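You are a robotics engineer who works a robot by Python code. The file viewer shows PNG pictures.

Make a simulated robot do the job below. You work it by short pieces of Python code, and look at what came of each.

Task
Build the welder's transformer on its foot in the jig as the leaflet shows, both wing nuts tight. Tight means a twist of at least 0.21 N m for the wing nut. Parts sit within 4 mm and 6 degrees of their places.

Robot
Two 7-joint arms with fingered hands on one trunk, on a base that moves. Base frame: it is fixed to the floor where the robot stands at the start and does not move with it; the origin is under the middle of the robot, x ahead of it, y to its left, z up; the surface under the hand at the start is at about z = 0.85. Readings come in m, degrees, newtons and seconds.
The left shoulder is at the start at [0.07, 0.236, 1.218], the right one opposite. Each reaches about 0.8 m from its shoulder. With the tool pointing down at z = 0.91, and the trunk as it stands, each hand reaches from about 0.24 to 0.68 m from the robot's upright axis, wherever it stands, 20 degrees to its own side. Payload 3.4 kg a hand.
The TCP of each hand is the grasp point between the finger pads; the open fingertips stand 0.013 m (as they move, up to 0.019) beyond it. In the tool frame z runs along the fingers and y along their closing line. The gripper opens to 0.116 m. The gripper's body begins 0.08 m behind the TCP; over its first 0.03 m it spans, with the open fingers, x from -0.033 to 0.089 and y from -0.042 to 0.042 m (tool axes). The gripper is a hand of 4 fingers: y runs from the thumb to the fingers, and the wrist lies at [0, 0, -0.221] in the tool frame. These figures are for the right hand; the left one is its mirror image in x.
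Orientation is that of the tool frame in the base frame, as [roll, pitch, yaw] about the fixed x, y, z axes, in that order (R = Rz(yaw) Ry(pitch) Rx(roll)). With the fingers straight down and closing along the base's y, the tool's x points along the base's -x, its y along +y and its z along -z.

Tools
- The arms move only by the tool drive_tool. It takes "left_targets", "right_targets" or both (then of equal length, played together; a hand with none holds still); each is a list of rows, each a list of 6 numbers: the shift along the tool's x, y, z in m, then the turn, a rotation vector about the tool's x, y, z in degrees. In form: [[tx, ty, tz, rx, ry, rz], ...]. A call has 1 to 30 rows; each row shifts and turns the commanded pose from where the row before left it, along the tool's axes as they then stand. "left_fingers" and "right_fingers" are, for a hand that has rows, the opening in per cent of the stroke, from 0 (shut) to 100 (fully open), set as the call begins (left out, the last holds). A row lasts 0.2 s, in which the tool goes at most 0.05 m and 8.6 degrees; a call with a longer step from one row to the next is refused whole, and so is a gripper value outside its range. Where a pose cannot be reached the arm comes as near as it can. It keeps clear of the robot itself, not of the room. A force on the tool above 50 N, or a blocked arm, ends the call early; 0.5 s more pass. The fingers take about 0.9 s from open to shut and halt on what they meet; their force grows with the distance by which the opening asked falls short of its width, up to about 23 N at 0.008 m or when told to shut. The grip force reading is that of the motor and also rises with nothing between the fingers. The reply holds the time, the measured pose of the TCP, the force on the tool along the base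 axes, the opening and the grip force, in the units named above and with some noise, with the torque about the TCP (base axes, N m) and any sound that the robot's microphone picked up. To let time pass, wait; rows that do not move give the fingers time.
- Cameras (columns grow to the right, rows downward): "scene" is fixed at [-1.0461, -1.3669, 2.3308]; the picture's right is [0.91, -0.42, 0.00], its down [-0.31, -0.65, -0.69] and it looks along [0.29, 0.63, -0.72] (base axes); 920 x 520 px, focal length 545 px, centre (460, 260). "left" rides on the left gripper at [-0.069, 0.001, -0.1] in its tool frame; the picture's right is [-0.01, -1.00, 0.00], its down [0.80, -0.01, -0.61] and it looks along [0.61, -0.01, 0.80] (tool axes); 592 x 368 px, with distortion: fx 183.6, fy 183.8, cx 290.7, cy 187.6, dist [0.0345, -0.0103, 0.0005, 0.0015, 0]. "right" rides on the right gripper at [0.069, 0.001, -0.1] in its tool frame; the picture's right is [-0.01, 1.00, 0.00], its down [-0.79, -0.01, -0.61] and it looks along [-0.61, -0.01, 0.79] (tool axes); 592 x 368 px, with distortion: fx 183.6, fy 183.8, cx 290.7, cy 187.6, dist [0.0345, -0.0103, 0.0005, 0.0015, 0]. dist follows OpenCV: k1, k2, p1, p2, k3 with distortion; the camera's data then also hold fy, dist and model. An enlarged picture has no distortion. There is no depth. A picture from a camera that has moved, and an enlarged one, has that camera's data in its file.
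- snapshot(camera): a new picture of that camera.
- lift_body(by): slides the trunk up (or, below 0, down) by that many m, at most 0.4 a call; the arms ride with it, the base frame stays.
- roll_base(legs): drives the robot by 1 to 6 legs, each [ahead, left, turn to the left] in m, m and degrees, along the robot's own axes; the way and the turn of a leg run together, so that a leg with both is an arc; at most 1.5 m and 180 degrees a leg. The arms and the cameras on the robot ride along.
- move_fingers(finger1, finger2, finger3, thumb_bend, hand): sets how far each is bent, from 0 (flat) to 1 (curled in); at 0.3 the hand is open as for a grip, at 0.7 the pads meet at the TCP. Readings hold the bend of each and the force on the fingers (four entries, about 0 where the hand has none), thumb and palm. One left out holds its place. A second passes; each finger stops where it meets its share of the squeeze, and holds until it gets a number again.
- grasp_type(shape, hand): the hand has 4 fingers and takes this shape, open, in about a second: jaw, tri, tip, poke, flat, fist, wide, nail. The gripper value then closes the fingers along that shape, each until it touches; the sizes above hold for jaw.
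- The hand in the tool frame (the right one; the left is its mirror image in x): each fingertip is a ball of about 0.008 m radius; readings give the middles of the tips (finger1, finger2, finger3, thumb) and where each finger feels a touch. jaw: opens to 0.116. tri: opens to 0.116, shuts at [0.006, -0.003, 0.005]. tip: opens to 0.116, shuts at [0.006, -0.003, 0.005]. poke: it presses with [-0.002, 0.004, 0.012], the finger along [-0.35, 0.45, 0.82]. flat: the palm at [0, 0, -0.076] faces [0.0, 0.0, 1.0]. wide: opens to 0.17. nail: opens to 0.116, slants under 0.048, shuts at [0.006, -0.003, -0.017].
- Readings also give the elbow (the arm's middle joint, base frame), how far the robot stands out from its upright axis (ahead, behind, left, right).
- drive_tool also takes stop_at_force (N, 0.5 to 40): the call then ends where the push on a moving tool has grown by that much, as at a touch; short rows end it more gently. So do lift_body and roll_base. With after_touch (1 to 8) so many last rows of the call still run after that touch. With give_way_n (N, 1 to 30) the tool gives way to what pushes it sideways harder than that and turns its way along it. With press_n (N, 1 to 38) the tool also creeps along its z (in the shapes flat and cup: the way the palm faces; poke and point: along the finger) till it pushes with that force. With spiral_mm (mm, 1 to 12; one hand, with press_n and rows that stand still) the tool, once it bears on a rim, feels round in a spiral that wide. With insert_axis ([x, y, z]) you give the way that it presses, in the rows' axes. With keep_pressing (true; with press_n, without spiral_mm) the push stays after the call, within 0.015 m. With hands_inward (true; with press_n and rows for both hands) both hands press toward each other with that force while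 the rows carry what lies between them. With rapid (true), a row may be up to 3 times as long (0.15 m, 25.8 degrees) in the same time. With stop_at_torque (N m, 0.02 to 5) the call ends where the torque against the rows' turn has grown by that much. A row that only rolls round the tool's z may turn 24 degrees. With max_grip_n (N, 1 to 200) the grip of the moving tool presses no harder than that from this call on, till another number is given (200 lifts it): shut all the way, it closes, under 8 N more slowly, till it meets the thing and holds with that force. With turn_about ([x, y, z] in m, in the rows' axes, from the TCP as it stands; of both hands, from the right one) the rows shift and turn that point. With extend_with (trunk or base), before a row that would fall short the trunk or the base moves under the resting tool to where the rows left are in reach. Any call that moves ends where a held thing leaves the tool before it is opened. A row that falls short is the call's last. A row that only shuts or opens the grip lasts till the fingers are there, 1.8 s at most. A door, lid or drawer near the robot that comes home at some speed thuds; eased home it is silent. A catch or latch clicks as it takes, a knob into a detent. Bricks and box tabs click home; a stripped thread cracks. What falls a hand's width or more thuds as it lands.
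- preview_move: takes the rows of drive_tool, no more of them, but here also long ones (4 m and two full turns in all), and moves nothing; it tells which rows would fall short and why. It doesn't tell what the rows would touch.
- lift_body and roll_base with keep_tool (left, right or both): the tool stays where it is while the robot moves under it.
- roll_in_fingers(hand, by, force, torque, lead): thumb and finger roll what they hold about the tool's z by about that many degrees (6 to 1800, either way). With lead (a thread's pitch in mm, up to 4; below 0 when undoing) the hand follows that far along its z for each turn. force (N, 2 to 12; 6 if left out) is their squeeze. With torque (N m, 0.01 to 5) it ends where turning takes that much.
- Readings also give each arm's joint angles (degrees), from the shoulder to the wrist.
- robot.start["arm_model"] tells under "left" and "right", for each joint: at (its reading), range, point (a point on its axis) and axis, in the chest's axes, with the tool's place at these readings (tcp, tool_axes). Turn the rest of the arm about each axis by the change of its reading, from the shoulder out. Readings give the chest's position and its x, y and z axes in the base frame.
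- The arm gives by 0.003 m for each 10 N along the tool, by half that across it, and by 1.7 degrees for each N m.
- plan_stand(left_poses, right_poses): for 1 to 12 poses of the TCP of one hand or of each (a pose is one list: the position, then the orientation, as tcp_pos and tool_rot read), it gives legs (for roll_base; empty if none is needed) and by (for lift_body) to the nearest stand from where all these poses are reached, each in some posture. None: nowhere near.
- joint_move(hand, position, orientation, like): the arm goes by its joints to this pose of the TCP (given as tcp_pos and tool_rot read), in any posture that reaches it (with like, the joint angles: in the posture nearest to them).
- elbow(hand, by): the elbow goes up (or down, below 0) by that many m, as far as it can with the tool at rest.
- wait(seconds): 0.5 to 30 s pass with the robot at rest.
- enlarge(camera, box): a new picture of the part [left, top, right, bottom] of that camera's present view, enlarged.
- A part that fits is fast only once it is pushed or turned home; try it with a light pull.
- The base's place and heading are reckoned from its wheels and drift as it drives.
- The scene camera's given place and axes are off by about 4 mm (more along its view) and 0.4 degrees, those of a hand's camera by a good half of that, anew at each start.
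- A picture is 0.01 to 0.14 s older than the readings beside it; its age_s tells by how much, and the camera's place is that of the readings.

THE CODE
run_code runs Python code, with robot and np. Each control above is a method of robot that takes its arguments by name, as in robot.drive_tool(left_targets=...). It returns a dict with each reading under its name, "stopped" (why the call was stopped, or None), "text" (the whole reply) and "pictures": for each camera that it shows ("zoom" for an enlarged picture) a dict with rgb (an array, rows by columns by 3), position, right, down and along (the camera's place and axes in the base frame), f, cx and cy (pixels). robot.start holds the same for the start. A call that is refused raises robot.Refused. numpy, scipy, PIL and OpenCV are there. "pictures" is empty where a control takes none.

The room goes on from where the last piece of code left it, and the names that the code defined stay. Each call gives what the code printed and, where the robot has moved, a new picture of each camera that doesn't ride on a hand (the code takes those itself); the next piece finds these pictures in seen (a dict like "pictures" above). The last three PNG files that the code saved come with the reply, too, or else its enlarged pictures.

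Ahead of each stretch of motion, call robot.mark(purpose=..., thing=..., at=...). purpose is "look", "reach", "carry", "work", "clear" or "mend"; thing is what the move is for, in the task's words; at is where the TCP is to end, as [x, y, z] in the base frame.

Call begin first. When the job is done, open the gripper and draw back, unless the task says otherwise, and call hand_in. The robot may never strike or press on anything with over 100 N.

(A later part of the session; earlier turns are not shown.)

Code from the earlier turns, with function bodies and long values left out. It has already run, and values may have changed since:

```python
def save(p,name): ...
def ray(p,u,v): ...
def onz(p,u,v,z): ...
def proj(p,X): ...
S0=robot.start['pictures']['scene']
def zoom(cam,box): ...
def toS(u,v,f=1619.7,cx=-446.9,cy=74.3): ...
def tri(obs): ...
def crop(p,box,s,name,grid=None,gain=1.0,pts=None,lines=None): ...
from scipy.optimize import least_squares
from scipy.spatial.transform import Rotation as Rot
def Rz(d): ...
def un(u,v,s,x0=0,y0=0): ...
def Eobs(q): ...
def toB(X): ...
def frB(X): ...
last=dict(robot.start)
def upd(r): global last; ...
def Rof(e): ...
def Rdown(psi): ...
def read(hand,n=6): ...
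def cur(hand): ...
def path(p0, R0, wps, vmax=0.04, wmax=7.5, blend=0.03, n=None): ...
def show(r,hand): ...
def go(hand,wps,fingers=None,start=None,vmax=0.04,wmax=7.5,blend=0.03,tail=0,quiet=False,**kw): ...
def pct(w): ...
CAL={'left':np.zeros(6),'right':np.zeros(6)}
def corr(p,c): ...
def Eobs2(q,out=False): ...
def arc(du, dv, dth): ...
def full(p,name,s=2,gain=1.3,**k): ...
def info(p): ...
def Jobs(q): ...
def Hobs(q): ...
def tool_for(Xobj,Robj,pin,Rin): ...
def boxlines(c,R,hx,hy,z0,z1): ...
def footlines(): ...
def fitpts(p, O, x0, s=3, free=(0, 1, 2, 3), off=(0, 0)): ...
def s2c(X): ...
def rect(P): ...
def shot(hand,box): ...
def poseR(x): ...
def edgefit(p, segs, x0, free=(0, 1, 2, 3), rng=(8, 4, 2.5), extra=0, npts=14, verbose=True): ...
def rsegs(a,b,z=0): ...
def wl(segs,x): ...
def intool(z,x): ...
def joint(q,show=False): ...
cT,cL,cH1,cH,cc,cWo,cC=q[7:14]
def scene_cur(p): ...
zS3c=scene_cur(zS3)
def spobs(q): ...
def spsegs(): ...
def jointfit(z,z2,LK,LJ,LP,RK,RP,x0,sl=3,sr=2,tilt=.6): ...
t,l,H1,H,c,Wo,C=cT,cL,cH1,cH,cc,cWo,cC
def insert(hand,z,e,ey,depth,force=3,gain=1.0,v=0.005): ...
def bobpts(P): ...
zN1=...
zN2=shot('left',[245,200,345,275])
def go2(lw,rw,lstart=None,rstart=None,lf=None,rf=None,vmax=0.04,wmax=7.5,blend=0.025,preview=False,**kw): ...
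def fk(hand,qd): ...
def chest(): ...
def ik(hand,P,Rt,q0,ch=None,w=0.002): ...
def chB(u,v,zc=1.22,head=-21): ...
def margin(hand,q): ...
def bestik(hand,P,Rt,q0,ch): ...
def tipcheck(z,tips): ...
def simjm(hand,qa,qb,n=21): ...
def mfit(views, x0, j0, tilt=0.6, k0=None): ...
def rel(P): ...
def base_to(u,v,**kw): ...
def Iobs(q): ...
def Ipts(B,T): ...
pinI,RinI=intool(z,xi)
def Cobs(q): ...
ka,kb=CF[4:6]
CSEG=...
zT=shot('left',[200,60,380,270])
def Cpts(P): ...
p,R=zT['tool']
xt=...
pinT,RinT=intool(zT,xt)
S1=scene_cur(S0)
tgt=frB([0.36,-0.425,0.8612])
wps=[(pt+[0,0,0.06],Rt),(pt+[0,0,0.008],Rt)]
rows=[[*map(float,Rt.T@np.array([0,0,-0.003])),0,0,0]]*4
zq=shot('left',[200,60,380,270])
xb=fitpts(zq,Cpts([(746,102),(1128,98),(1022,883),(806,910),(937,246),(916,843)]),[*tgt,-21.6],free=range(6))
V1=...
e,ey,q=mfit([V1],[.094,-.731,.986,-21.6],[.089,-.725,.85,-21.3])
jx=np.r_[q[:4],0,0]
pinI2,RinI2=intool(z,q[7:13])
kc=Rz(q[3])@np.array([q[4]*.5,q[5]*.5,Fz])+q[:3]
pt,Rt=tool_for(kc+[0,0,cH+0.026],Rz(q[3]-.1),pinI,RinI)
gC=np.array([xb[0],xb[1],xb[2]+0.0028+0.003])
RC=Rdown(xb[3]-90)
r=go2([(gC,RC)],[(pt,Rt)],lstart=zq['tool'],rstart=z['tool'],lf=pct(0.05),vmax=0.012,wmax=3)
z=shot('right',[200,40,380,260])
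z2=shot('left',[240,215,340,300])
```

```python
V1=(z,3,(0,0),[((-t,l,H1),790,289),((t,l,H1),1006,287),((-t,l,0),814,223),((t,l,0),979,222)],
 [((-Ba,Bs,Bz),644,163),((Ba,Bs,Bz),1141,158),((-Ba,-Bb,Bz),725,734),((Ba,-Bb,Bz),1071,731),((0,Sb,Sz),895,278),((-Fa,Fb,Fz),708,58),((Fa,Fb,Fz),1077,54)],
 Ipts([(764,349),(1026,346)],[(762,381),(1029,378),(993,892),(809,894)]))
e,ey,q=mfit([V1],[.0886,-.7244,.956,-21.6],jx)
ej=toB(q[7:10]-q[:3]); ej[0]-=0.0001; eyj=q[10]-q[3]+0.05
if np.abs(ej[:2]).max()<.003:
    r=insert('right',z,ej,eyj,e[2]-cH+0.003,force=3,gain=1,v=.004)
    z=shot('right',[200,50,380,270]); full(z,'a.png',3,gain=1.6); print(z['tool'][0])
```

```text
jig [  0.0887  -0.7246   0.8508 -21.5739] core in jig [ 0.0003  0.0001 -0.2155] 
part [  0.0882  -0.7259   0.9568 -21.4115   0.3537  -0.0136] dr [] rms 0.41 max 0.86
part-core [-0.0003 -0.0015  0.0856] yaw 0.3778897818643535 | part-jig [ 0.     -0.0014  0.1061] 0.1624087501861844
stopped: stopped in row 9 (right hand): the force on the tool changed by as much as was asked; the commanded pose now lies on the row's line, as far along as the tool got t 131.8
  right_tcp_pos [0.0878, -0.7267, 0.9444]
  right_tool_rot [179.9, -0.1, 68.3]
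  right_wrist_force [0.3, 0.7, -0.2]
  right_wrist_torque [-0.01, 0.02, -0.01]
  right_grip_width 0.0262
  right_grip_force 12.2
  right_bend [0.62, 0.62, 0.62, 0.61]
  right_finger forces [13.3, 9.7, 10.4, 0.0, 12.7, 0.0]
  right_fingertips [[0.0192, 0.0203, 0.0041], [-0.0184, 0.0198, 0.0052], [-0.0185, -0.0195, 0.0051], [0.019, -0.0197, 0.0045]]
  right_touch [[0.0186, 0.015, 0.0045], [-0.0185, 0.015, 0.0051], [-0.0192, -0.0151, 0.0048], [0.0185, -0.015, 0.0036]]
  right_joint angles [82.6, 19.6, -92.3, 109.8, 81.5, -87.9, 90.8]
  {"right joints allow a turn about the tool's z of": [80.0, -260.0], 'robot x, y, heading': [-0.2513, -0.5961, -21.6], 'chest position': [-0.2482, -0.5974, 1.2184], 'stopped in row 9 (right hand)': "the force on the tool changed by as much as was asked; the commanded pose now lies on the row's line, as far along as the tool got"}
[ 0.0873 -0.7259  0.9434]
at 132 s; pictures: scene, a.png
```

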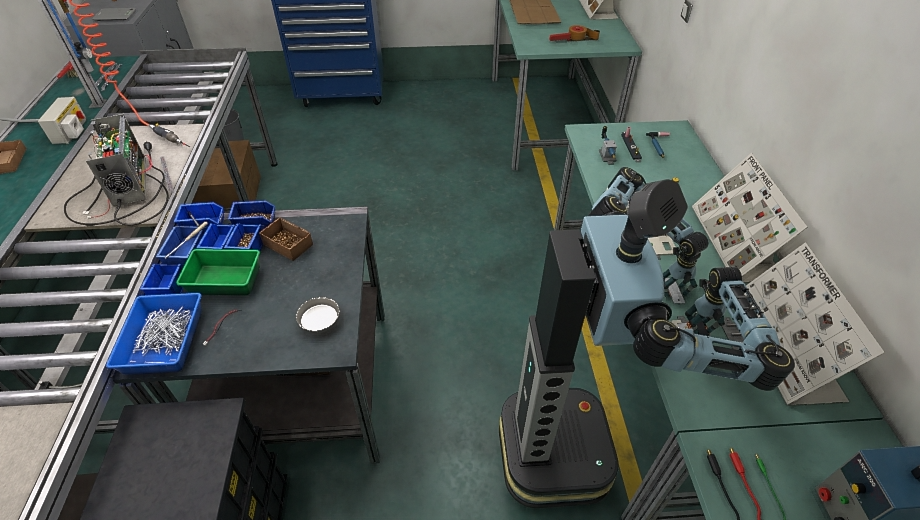

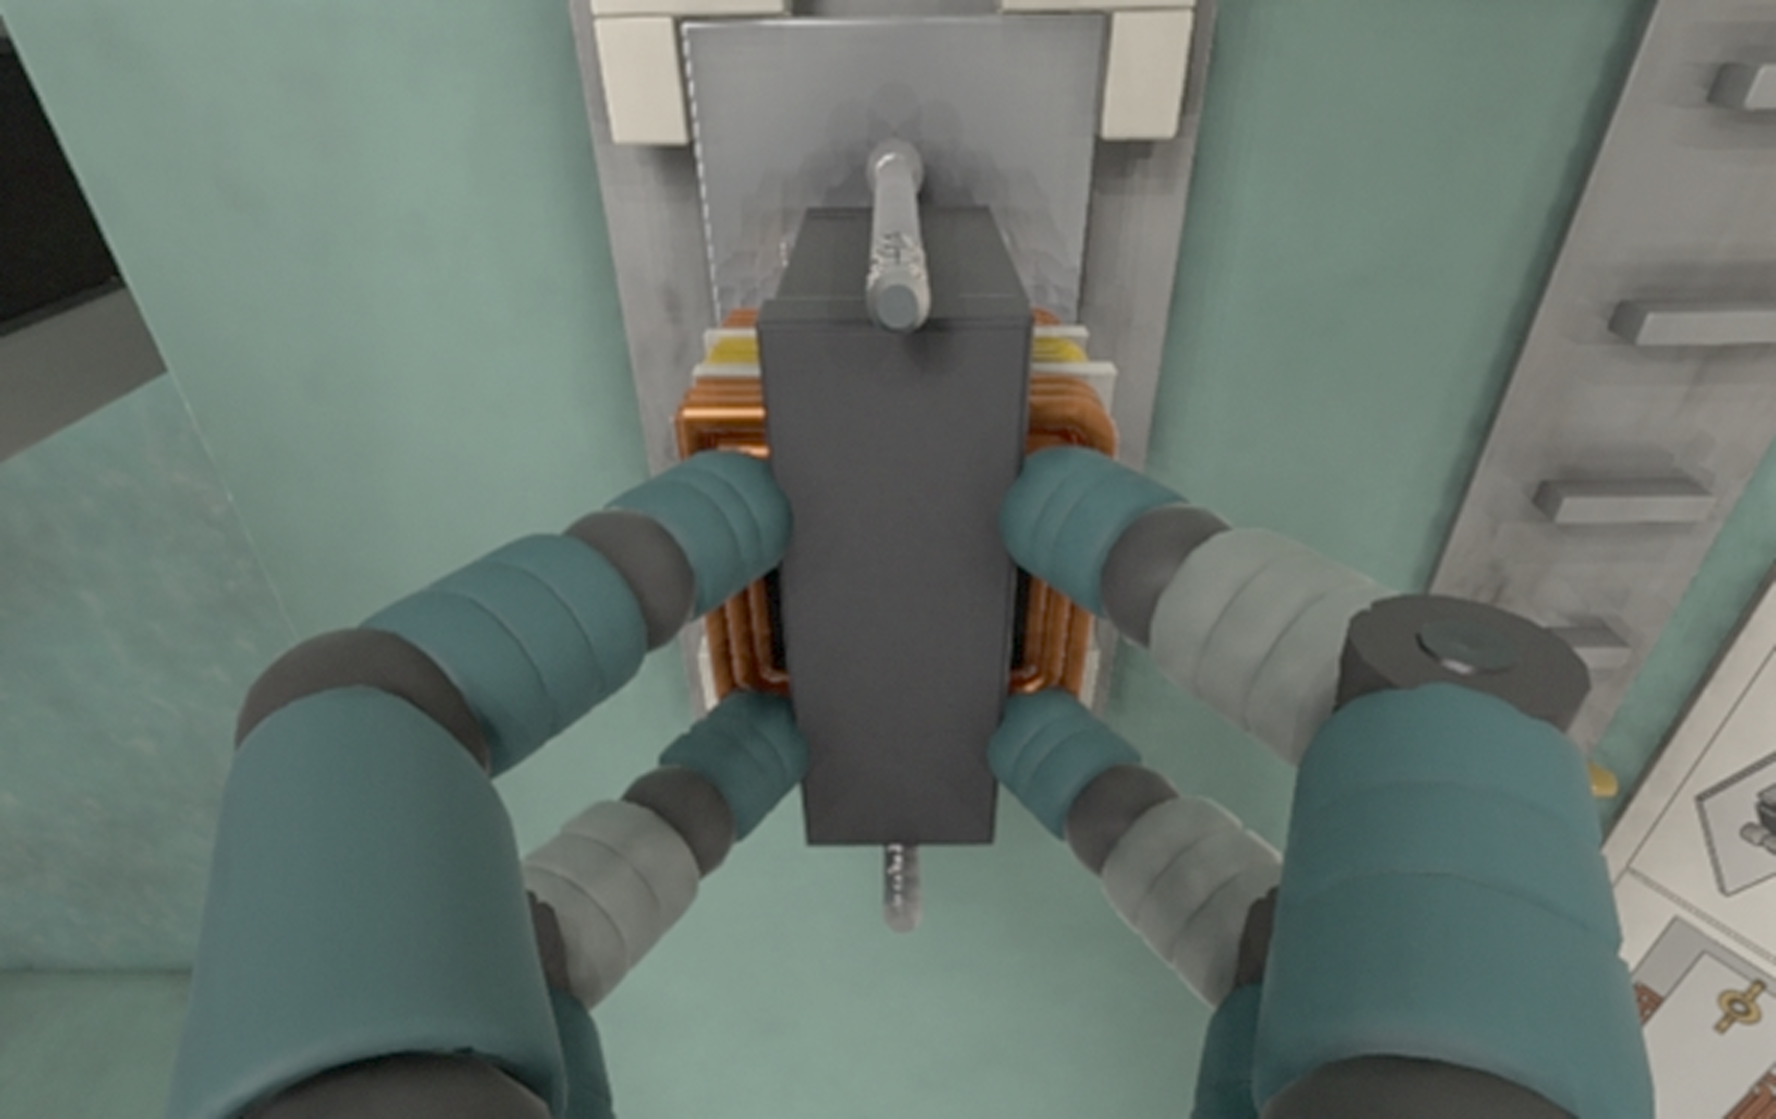

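```python
def reshot(p,hand):
    q=corr(p['raw'],CAL[hand]);q['tool']=p['tool'];return q
zN1c,zN2c=reshot(zN1,'left'),reshot(zN2,'left')
def Nobs(q):
    n2=np.r_[q[0:4],0,0];n1=np.r_[q[4:6],q[2],q[6],0,0];hr,hh,wt,x1,z1,x2,z2_,x3,z3_,x4=q[7:17];d1=q[17:23];d2=q[23:29];ds=q[29:32]
    B=lambda *X:poseR(n2)@np.array(X)+n2[:3];A=lambda *X:poseR(n1)@np.array(X)+n1[:3]
    O1=[(B(0,0,hh),807,727),(B(0,hr,hh),807,655),(B(0,-hr,hh),807,799),(B(0,hr,0),807,560),(B(-hr,0,hh),704,727),(B(hr,0,hh),910,727),(B(-x1,wt,z1),622,665),(B(x1,wt,z1),997,667),(B(-x2,wt,z2_),544,770),(B(x2,wt,z2_),1072,771),
        (B(-x3,wt,z3_),568,822),(B(-x3,-wt,z3_),570,853),(B(x3,wt,z3_),1047,824),(B(x3,-wt,z3_),1044,855),(B(-x4,wt,z3_),647,812),(B(x4,wt,z3_),963,813),
        (A(0,0,hh),1015,308),(A(-x3,wt,z3_),762,432),(A(-x3,-wt,z3_),772,470),(A(x3,wt,z3_),1279,366),(A(x3,-wt,z3_),1290,402),(A(-x2,wt,z2_),727,383),(A(x2,wt,z2_),1310,303)]
    O2=[(B(0,0,hh),829,767),(B(0,hr,hh),829,713),(B(0,-hr,hh),829,822),(B(0,hr,0),829,607),(B(-x1,wt,z1),658,707),(B(x1,wt,z1),1002,706),(B(-x2,wt,z2_),590,813),(B(x2,wt,z2_),1074,816),(B(-x3,wt,z3_),613,876),(B(-x3,-wt,z3_),616,897),(B(x3,wt,z3_),1050,877),(B(x3,-wt,z3_),1048,897),(B(-x4,wt,z3_),685,864),(B(x4,wt,z3_),977,865),
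        (A(0,0,hh),1029,432),(A(-x3,wt,z3_),795,567),(A(-x3,-wt,z3_),805,596),(A(x3,wt,z3_),1280,512),(A(x3,-wt,z3_),1287,541),(A(-x2,wt,z2_),764,510),(A(x2,wt,z2_),1310,445)]
    res=[]
    for pic,O in((corr(zN1c,d1),O1),(corr(zN2c,d2),O2)):
        for X,u,v in O: res+=list(proj(pic,X)[0]-un(u,v,3))
    for X,u,v in((B(0,0,hh),722,1042),(A(0,0,hh),697,871),(B(x3,0,z3_),820,1010),(A(x3,0,z3_),785,825),(B(-x3,0,z3_),660,1020)): res+=list(proj(zS3c,X+ds)[0]-un(u,v,3,220,90))
    sg=np.array([.0007]*3+[.1]*3)
    return np.r_[res,d1/sg,d2/sg,ds/.001,(q[2]-.8538)/.0007]
s=least_squares(Nobs,np.r_[.185,-.915,.854,-21,.21,-.89,-10,.0065,.008,.0015,.012,.003,.0165,.011,.015,.016,.01,np.zeros(15)],x_scale='jac');NF=s.x
print('nut2',NF[:4],toB(NF[:3]),'nut1',NF[4:7],toB([*NF[4:6],0]));print(dict(zip('hr,hh,wt,x1,z1,x2,z2,x3,z3,x4'.split(','),np.round(NF[7:17]*1000,1).tolist())),s.fun.std())
print('peg',tri([(zN1c,*un(811,231,3)),(zN2c,*un(839,358,3))]),toB(onz(zN1c,*un(811,231,3),.8585)))
```

```text
nut2 [  0.1871  -0.9038   0.8535 -20.8949] [ 0.4985 -0.7767  0.8535] nut1 [  0.21    -0.8761 -10.2798] [ 0.51   -0.7426  0.    ]
{'hr': 6.3, 'hh': 8.0, 'wt': 1.5, 'x1': 11.6, 'z1': 4.4, 'x2': 15.8, 'z2': 12.5, 'x3': 13.9, 'z3': 16.5, 'x4': 9.3} 0.7243350508303282
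peg (array([ 0.1992, -0.8734,  0.8538]), array([0.0001, 0.0001])) [ 0.4989 -0.7401  0.8585]
at 132 s; pictures: none, as the robot has not moved
```

```python
p,R=z['tool']
robot.mark(purpose='clear',thing='I core',at=[float(x) for x in p+[0,0,0.04]])
r=upd(robot.drive_tool(right_targets=[[0]*6],right_fingers=pct(0.042)))
dJ=np.array([jx[0],jx[1],0])-[0.0892,-0.7246,0]
gN1=np.array([NF[4],NF[5],NF[2]+0.012+0.0045])+dJ; psiN1=180+NF[6]-.25
r=go('right',[(p+[0,0,0.04],R)],start=(p,R),vmax=0.02,quiet=True)
zI3=shot('right',[200,30,380,230]); full(zI3,'b.png',2,gain=1.6)
robot.mark(purpose='reach',thing='first wing nut',at=[float(x) for x in gN1])
r=go('right',[(gN1+frB([-0.01,-0.005,0.10]),Rdown(psiN1-10)),(gN1+[0,0,0.04],Rdown(psiN1))],fingers=pct(0.016),vmax=0.035,wmax=8.2)
zq=shot('left',[200,60,380,270]); xb=edgefit(zq,CSEG,np.r_[xb[:4],0,0],rng=(8,4,2)); print(intool(zq,xb)[0])
pl,Rl=zq['tool']; g=np.array([xb[0],xb[1],pl[2]-0.006])
robot.mark(purpose='reach',thing='clamp bar',at=[float(xb[0]),float(xb[1]),0.863])
r=go('left',[(g,Rdown(xb[3]-90))],start=(pl,Rl),vmax=0.0015,stop_at_force=3)
zq=shot('left',[200,60,380,270]); xb=edgefit(zq,CSEG,xb,rng=(8,4,2)); print(intool(zq,xb)[0]); full(zq,'a.png',2)
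```

```text
stopped: None t 138.3
  right_tcp_pos [0.2086, -0.8776, 0.9111]
  right_tool_rot [180.0, -0.1, 169.3]
  right_wrist_force [-0.8, -0.8, -1.0]
  right_wrist_torque [-0.01, -0.04, -0.02]
  right_grip_width 0.0141
  right_grip_force 0.1
  right_bend [0.65, 0.64, 0.65, 0.65]
  right_finger forces [0.1, 0.1, 0.1, 0.0, 0.1, 0.1]
  right_fingertips [[0.0192, 0.0158, 0.0049], [-0.0184, 0.0163, 0.0055], [-0.0187, -0.0162, 0.0051], [0.0196, -0.0156, 0.0049]]
  right_joint angles [80.4, 23.7, -91.5, 76.9, 82.6, -82.7, -46.8]
  {"right joints allow a turn about the tool's z of": [220.0, -120.0], 'robot x, y, heading': [-0.2513, -0.5961, -21.6], 'chest position': [-0.2492, -0.5988, 1.2201]}
edgefit [  0.1825  -0.5264   0.86   -21.9784   0.       0.    ] med 0.14 inl 1.00
[-0.0004 -0.0003  0.0049]
stopped: stopped in row 5 (left hand): the force on the tool changed by as much as was asked; the commanded pose now lies on the row's line, as far along as the tool got t 139.8
  left_tcp_pos [0.1833, -0.5281, 0.8638]
  left_tool_rot [-179.8, 0.0, -111.8]
  left_wrist_force [0.5, -0.2, 0.3]
  left_wrist_torque [-0.02, 0.02, -0.01]
  left_grip_width 0.0496
  left_grip_force 0.0
  left_bend [0.53, 0.53, 0.53, 0.53]
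  left_finger forces [0.0, 0.0, 0.1, 0.0, 0.0, 0.0]
  left_fingertips [[-0.0198, 0.0326, 0.0049], [0.0194, 0.0334, 0.0053], [0.0189, -0.0333, 0.0051], [-0.0191, -0.0327, 0.0047]]
  left_joint angles [62.6, 62.8, -85.8, 121.3, -111.7, 79.4, 59.8]
  {"left joints allow a turn about the tool's z of": [230.0, -110.0], 'robot x, y, heading': [-0.2513, -0.5961, -21.6], 'chest position': [-0.2491, -0.5988, 1.2201], 'stopped in row 5 (left hand)': "the force on the tool changed by as much as was asked; the commanded pose now lies on the row's line, as far along as the tool got"}
edgefit [  0.1836  -0.5279   0.8604 -21.8469   0.       0.    ] med 0.14 inl 1.00
[-0.0005 -0.0001  0.0029]
at 140 s; pictures: scene, b.png, a.png
```

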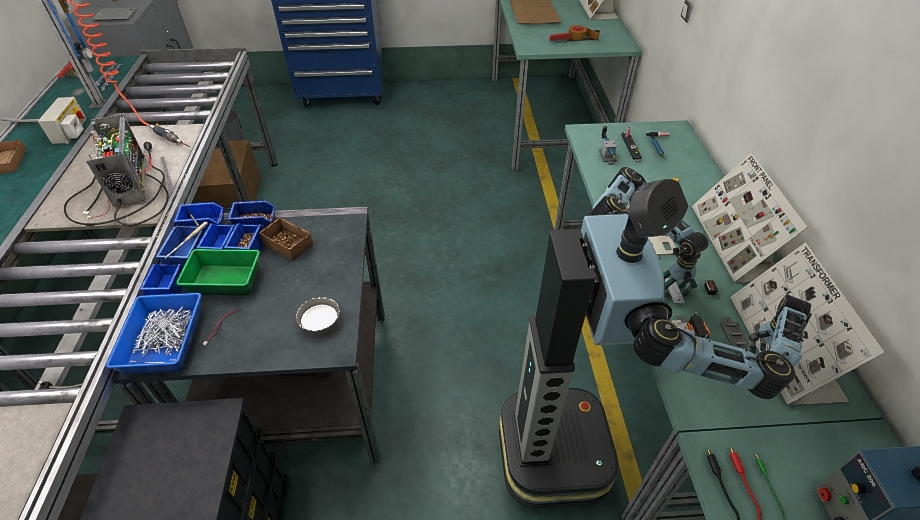

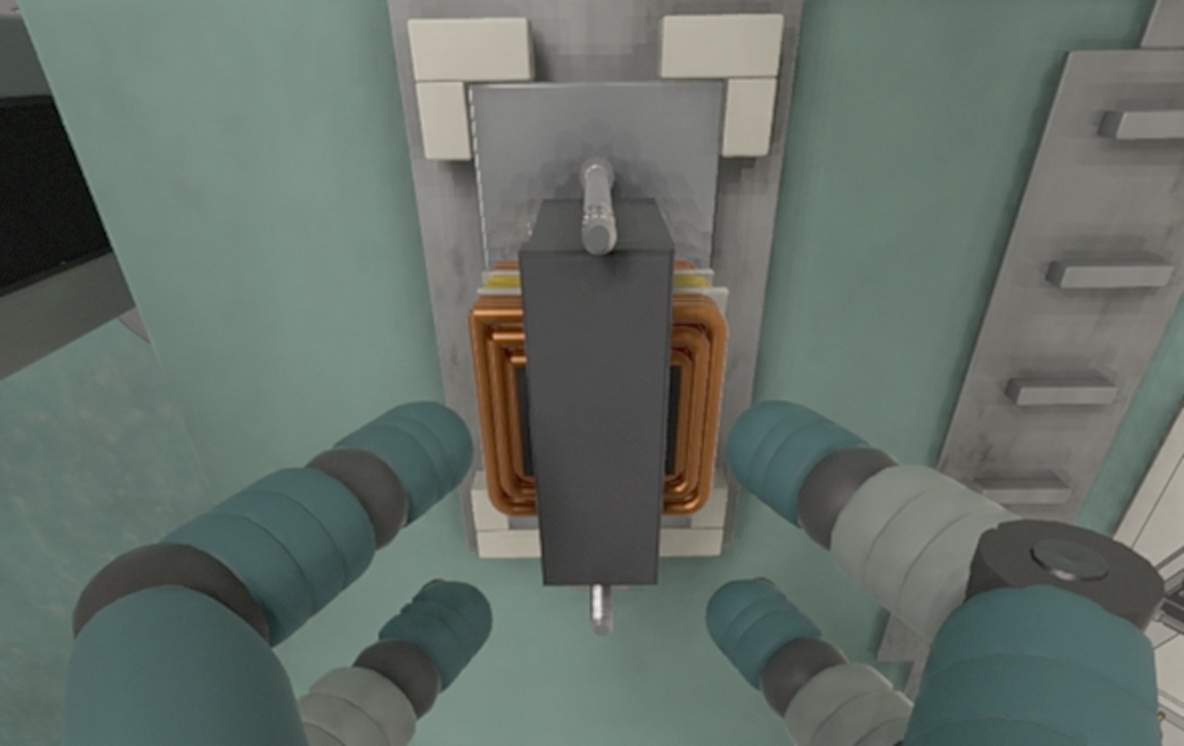

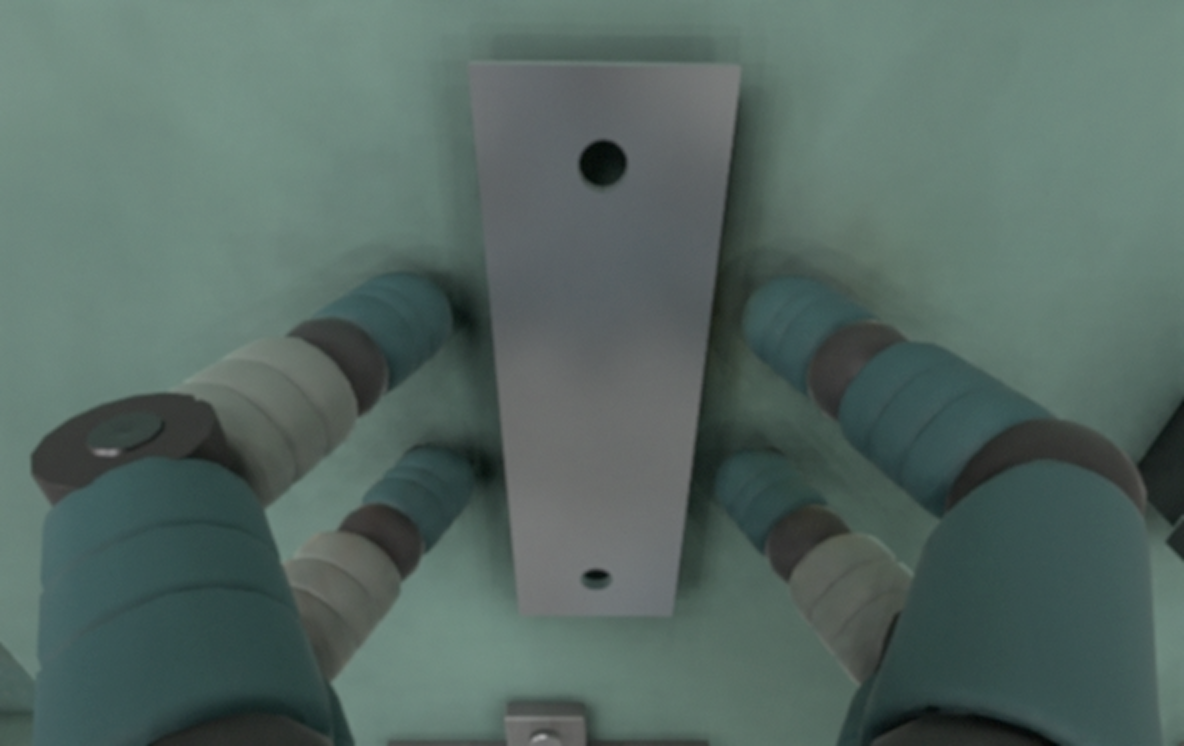

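```python
r=upd(robot.drive_tool(left_targets=[[0]*6]*2,left_fingers=0,max_grip_n=7,press_n=2.5)); show(r,'left')
robot.mark(purpose='carry',thing='clamp bar',at=[0.0887,-0.7246,0.946])
r=upd(robot.drive_tool(left_targets=[[0,0,-0.004,0,0,0],[0,0,-0.008,0,0,0],[0,0,-0.008,0,0,0]])); show(r,'left')
zq=shot('left',[200,60,380,270]); xb2=edgefit(zq,CSEG,xb+[0,0,0.02,0,0,0],rng=(8,4,2),free=range(6)); pinC,RinC=intool(zq,xb2); print(pinC,Rot.from_matrix(RinC).as_euler('xyz',degrees=True)); full(zq,'a.png',3,lines=wl(CSEG,xb2))
```

```text
stopped: None t 141.8
  left_tcp_pos [0.1832, -0.5276, 0.8636]
  left_tool_rot [-179.8, 0.1, -111.7]
  left_wrist_force [1.2, 0.5, 2.5]
  left_mean force [0.54, 0.61, 2.66]
  left_wrist_torque [0.04, 0.0, -0.01]
  left_grip_width 0.0345
  left_grip_force 6.6
  left_bend [0.59, 0.59, 0.59, 0.58]
  left_finger forces [7.8, 6.4, 7.1, 0.0, 6.0, 0.1]
  left_fingertips [[-0.0193, 0.0253, 0.0039], [0.0184, 0.0238, 0.0037], [0.0197, -0.0238, 0.0034], [-0.0191, -0.0237, 0.0038]]
  left_touch [[-0.0185, 0.0212, 0.007], [0.0186, 0.0191, 0.0037], [0.0189, -0.0194, 0.0063], [-0.0185, -0.0178, 0.0047]]
  left_joint angles [62.5, 62.8, -85.8, 121.3, -111.7, 79.3, 59.8]
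  {"left joints allow a turn about the tool's z of": [230.0, -110.0], 'robot x, y, heading': [-0.2513, -0.5961, -21.6], 'chest position': [-0.2494, -0.5986, 1.2201]}
stopped: None t 142.9
  left_tcp_pos [0.1836, -0.5267, 0.8823]
  left_tool_rot [-179.7, 0.1, -111.8]
  left_wrist_force [0.8, 0.0, 0.3]
  left_wrist_torque [-0.03, -0.01, 0.02]
  left_grip_width 0.0345
  left_grip_force 6.3
  left_bend [0.59, 0.59, 0.59, 0.58]
  left_finger forces [6.0, 6.2, 6.1, 0.0, 6.2, 0.1]
  left_fingertips [[-0.0193, 0.0253, 0.0039], [0.0184, 0.0238, 0.0037], [0.0197, -0.0238, 0.0034], [-0.0191, -0.0237, 0.0038]]
  left_touch [[-0.0188, 0.0188, 0.004], [0.0191, 0.0189, 0.0034], [0.0193, -0.0177, 0.0044], [-0.0187, -0.0178, 0.0038]]
  left_joint angles [64.1, 63.7, -84.2, 123.0, -109.5, 81.6, 59.8]
  {"left joints allow a turn about the tool's z of": [230.0, -110.0], 'robot x, y, heading': [-0.2513, -0.5961, -21.6], 'chest position': [-0.2491, -0.5988, 1.2201]}
edgefit [  0.1838  -0.5283   0.8789 -21.4834  -0.0175   0.7398] med 0.05 inl 0.95
[0.0001 0.0004 0.0032] [179.9143  -0.9416 -90.2326]
at 143 s; pictures: scene, a.png
```

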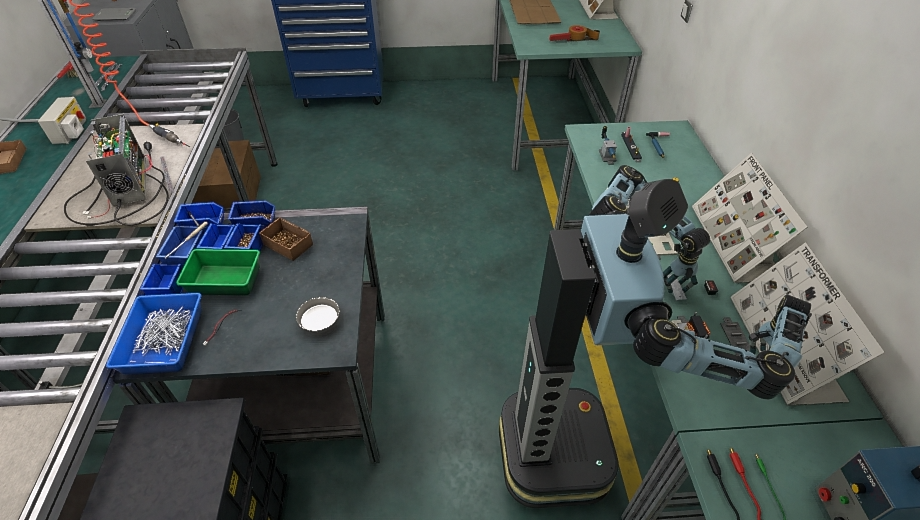

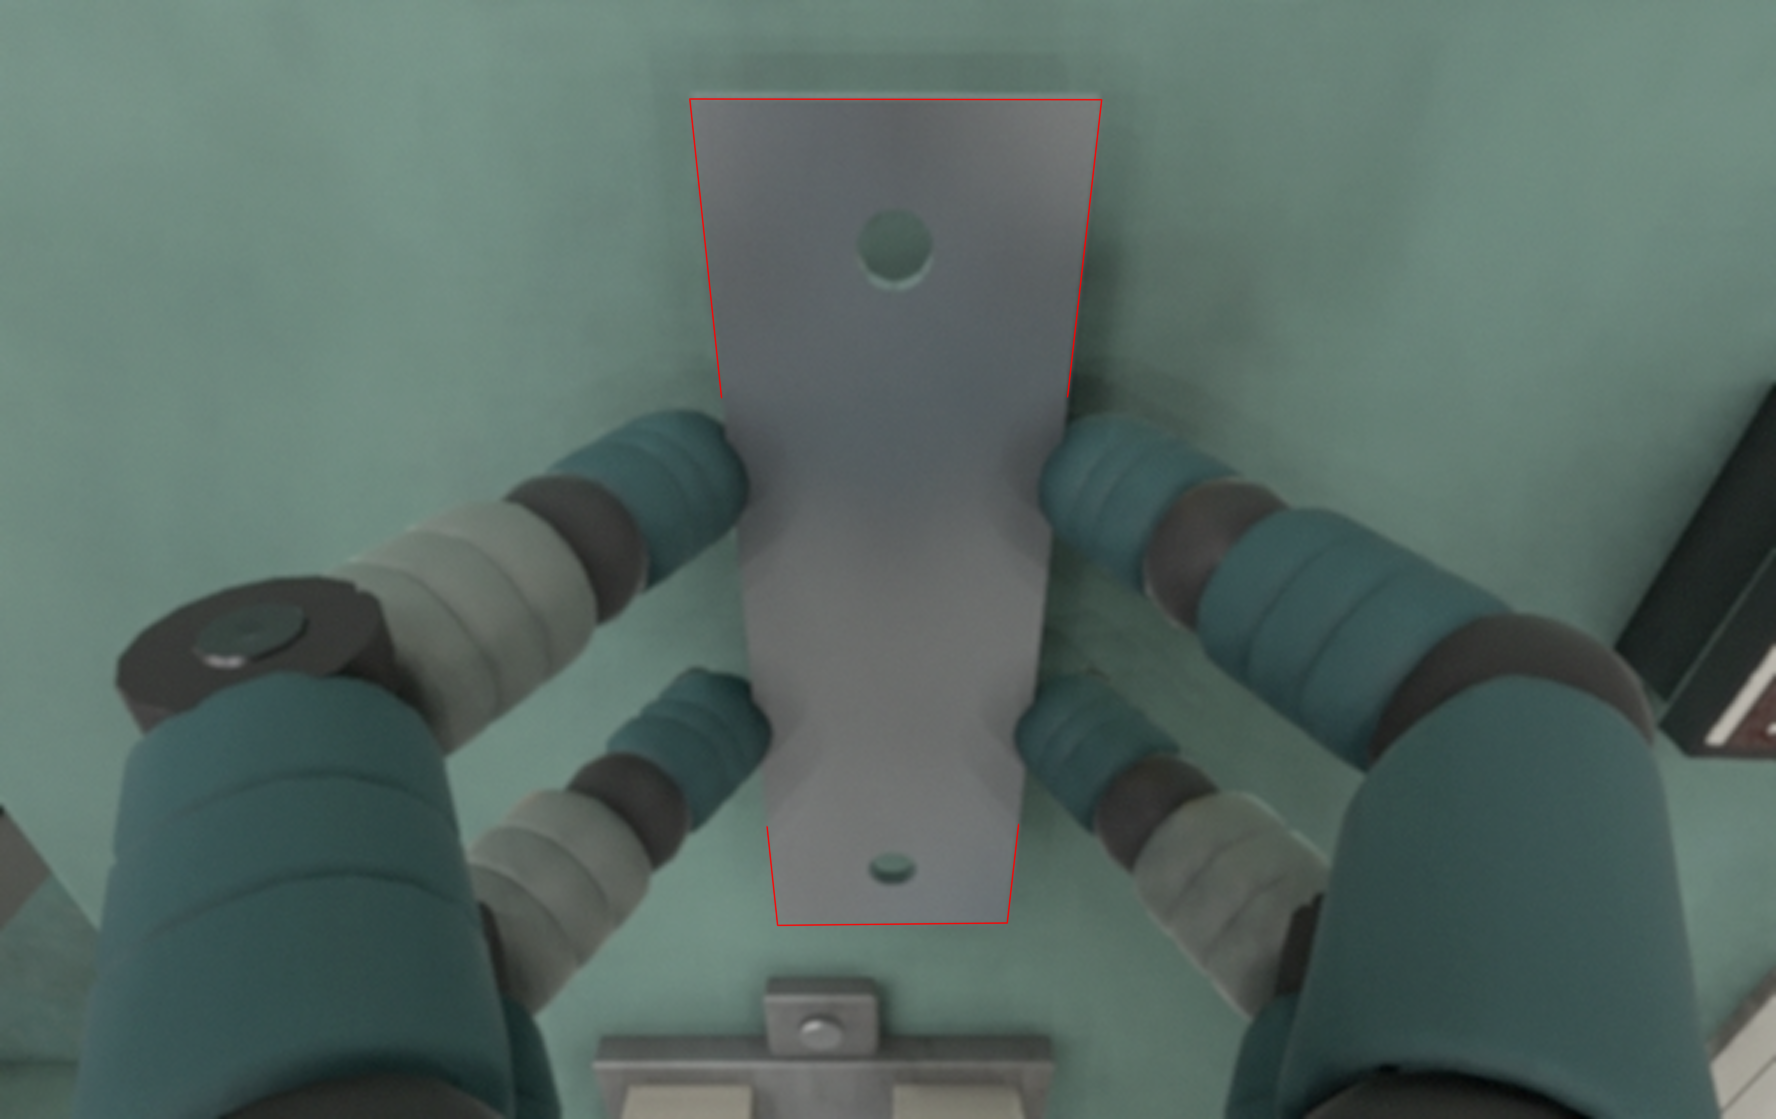

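```python
JX=np.array([0.0888,-0.7245,0.8505,-21.55,0,0])
RinC0=Rof([180,-0.5,-90.23])
pt,Rt=tool_for([JX[0],JX[1],JX[2]+Sz+0.003+0.004],Rz(JX[3]),pinC,RinC0)
p,R=zq['tool']
r=go('left',[(pt+frB([0.008,0.16,0.016]),Rt),(pt+[0,0,0.016],Rt),(pt,Rt)],start=(p,R),vmax=0.028,blend=0.02)
z=shot('left',[200,30,380,280]); full(z,'a.png',3,gain=1.3)
zh=shot('left',[260,70,320,130]); full(zh,'b.png',2,gain=1.5)
z3=zoom('scene',[640,290,793,376]); crop(z3,(150,60,510,480),3,'c.png',gain=1.3)
```

```text
stopped: None t 146.5
  left_tcp_pos [0.0875, -0.7227, 0.9626]
  left_tool_rot [-179.7, 0.1, -111.8]
  left_wrist_force [-1.0, 0.6, -0.8]
  left_wrist_torque [-0.04, -0.02, 0.0]
  left_grip_width 0.0344
  left_grip_force 6.6
  left_bend [0.59, 0.59, 0.59, 0.58]
  left_finger forces [6.0, 6.0, 5.9, 0.1, 6.0, 0.0]
  left_fingertips [[-0.0193, 0.0253, 0.0039], [0.0184, 0.0238, 0.0037], [0.0197, -0.0238, 0.0034], [-0.0191, -0.0237, 0.0038]]
  left_touch [[-0.0189, 0.0196, 0.0045], [0.0187, 0.0188, 0.004], [0.0195, -0.0176, 0.0033], [-0.0184, -0.0183, 0.0043]]
  left_joint angles [75.0, 21.3, -82.5, 112.6, -102.6, 97.1, 89.1]
  {"left joints allow a turn about the tool's z of": [260.0, -90.0], 'robot x, y, heading': [-0.2513, -0.5961, -21.6], 'chest position': [-0.2482, -0.5995, 1.2194]}
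at 147 s; pictures: scene, a.png, b.png, c.png
```

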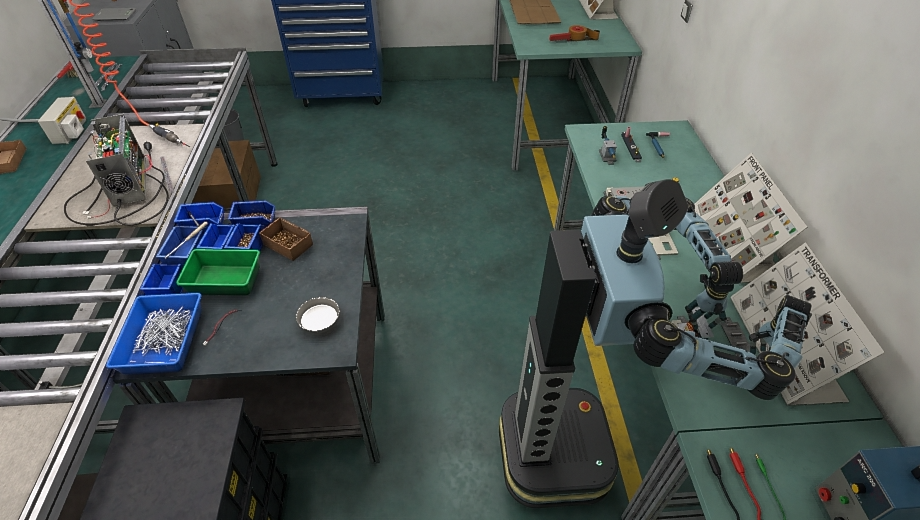

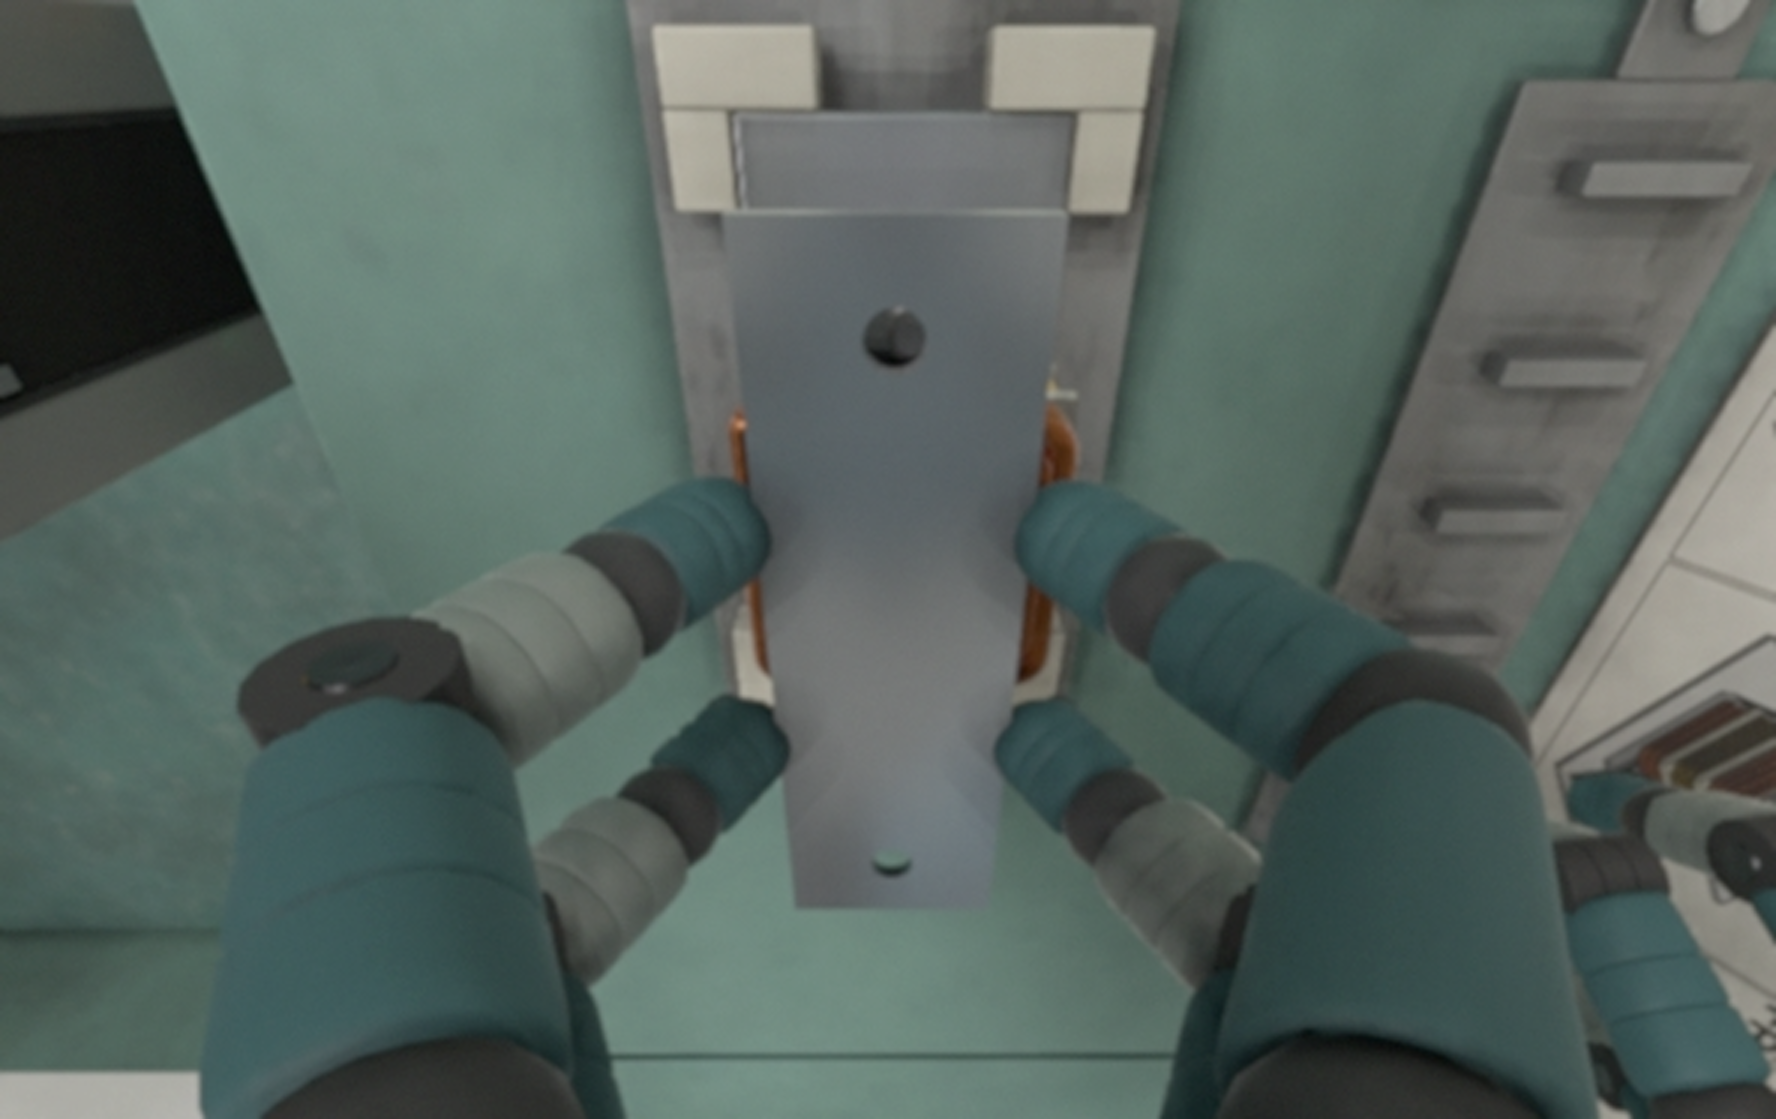

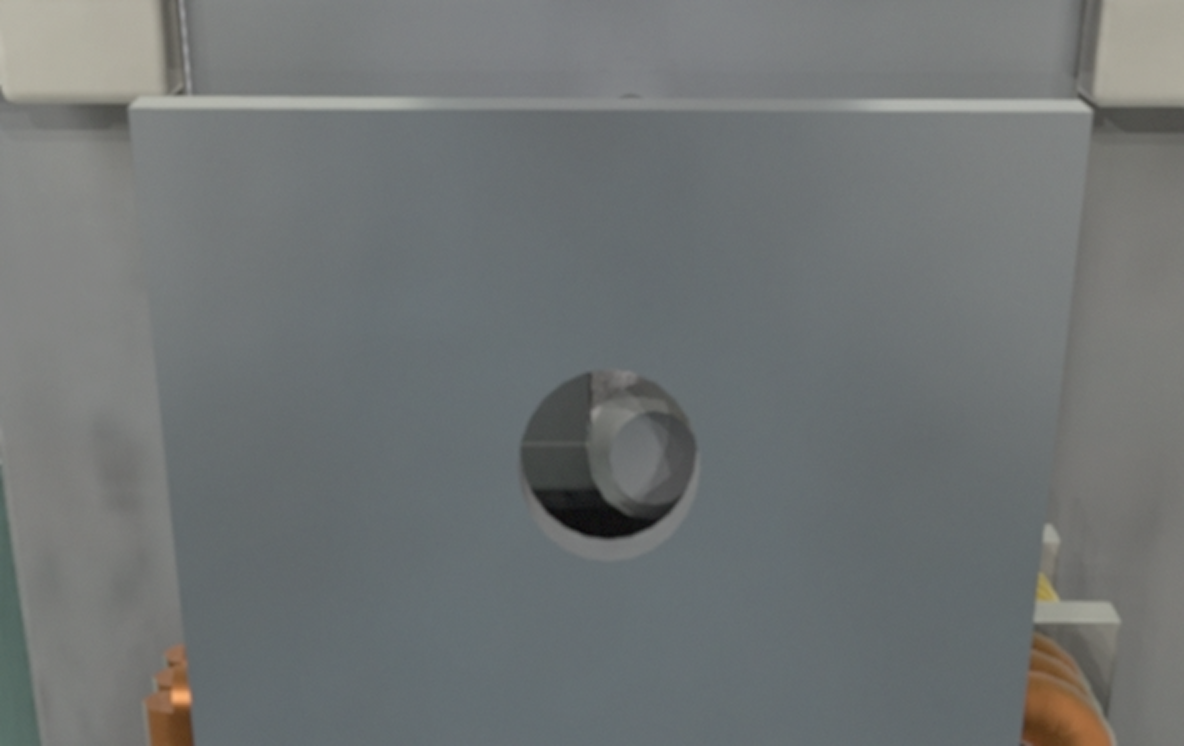

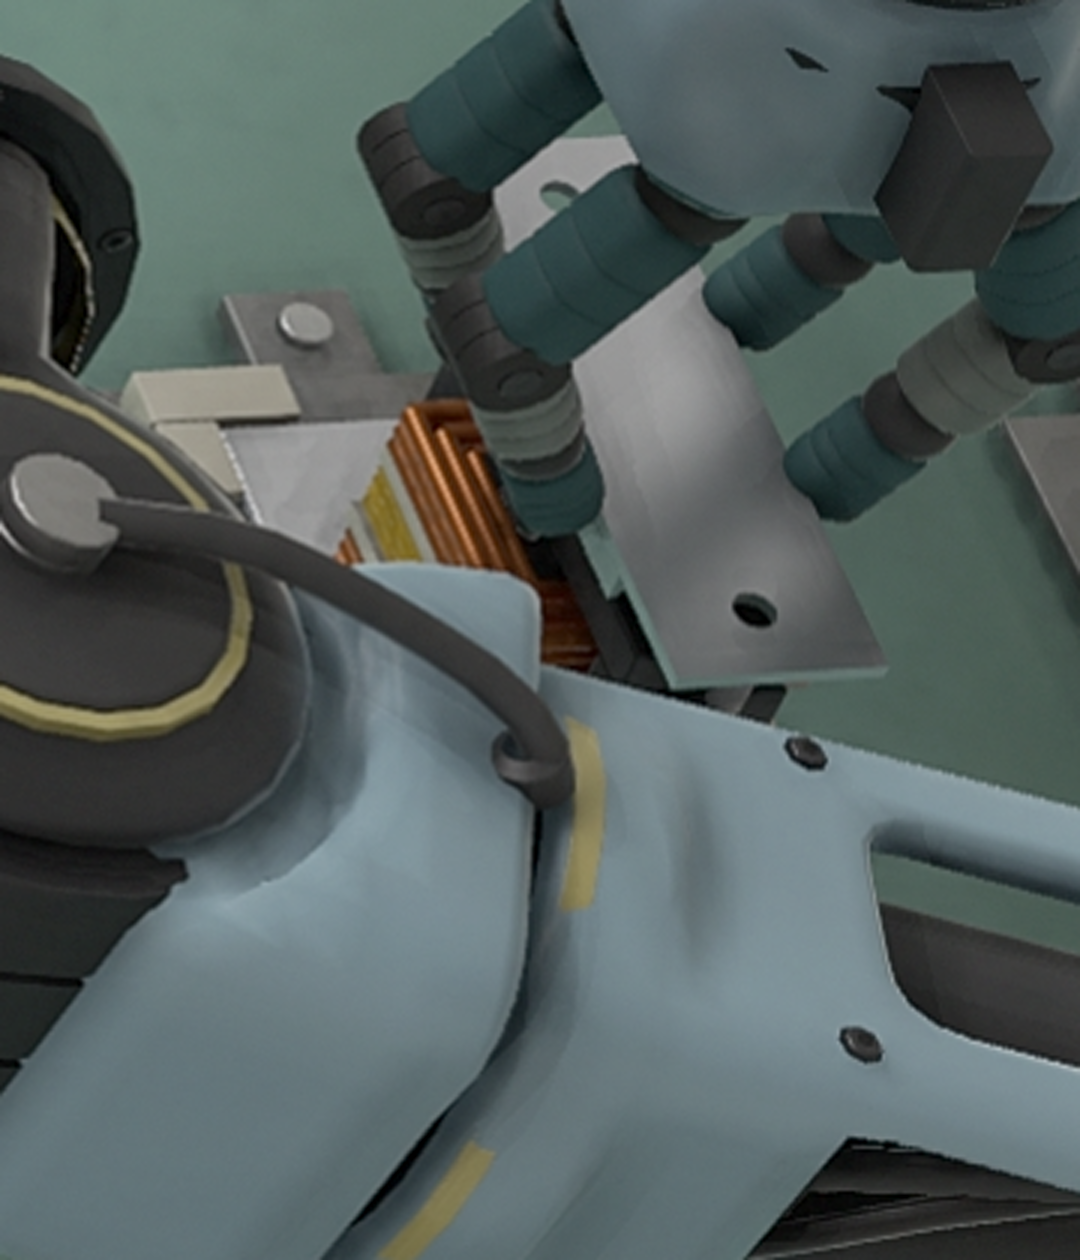

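```python
ka,kb,kh=0.0185,0.0577,0.0449
jz=fitpts(z,[((-Ba,Bb,Bz),654,27),((Ba,Bb,Bz),1155,27),((-Bi,Bb,Bz),811,27),((Bi,Bb,Bz),993,27),((-Ba,Bs,Bz),678,211),((Ba,Bs,Bz),1128,212)],JX[:4])
print(z['position'],z['right'],z['down'],z['along'],z['f'])
full(z,'a.png',3)
full(zh,'b.png',2)
```

```text
(hand, wps, fingers=None, start=None, vmax=0.04, wmax=7.5, blend=0.03, tail=0, quiet=False, **kw)
fit [  0.0893  -0.7245   0.8486 -21.1895   0.       0.    ] rms px 0.30 max 0.68
[ 0.1133 -0.656   1.0604] [ 0.9324 -0.3615  0.0022] [-0.2875 -0.7377  0.6108] [-0.2192 -0.5701 -0.7918] 278.5
at 147 s; pictures: a.png, b.png
```

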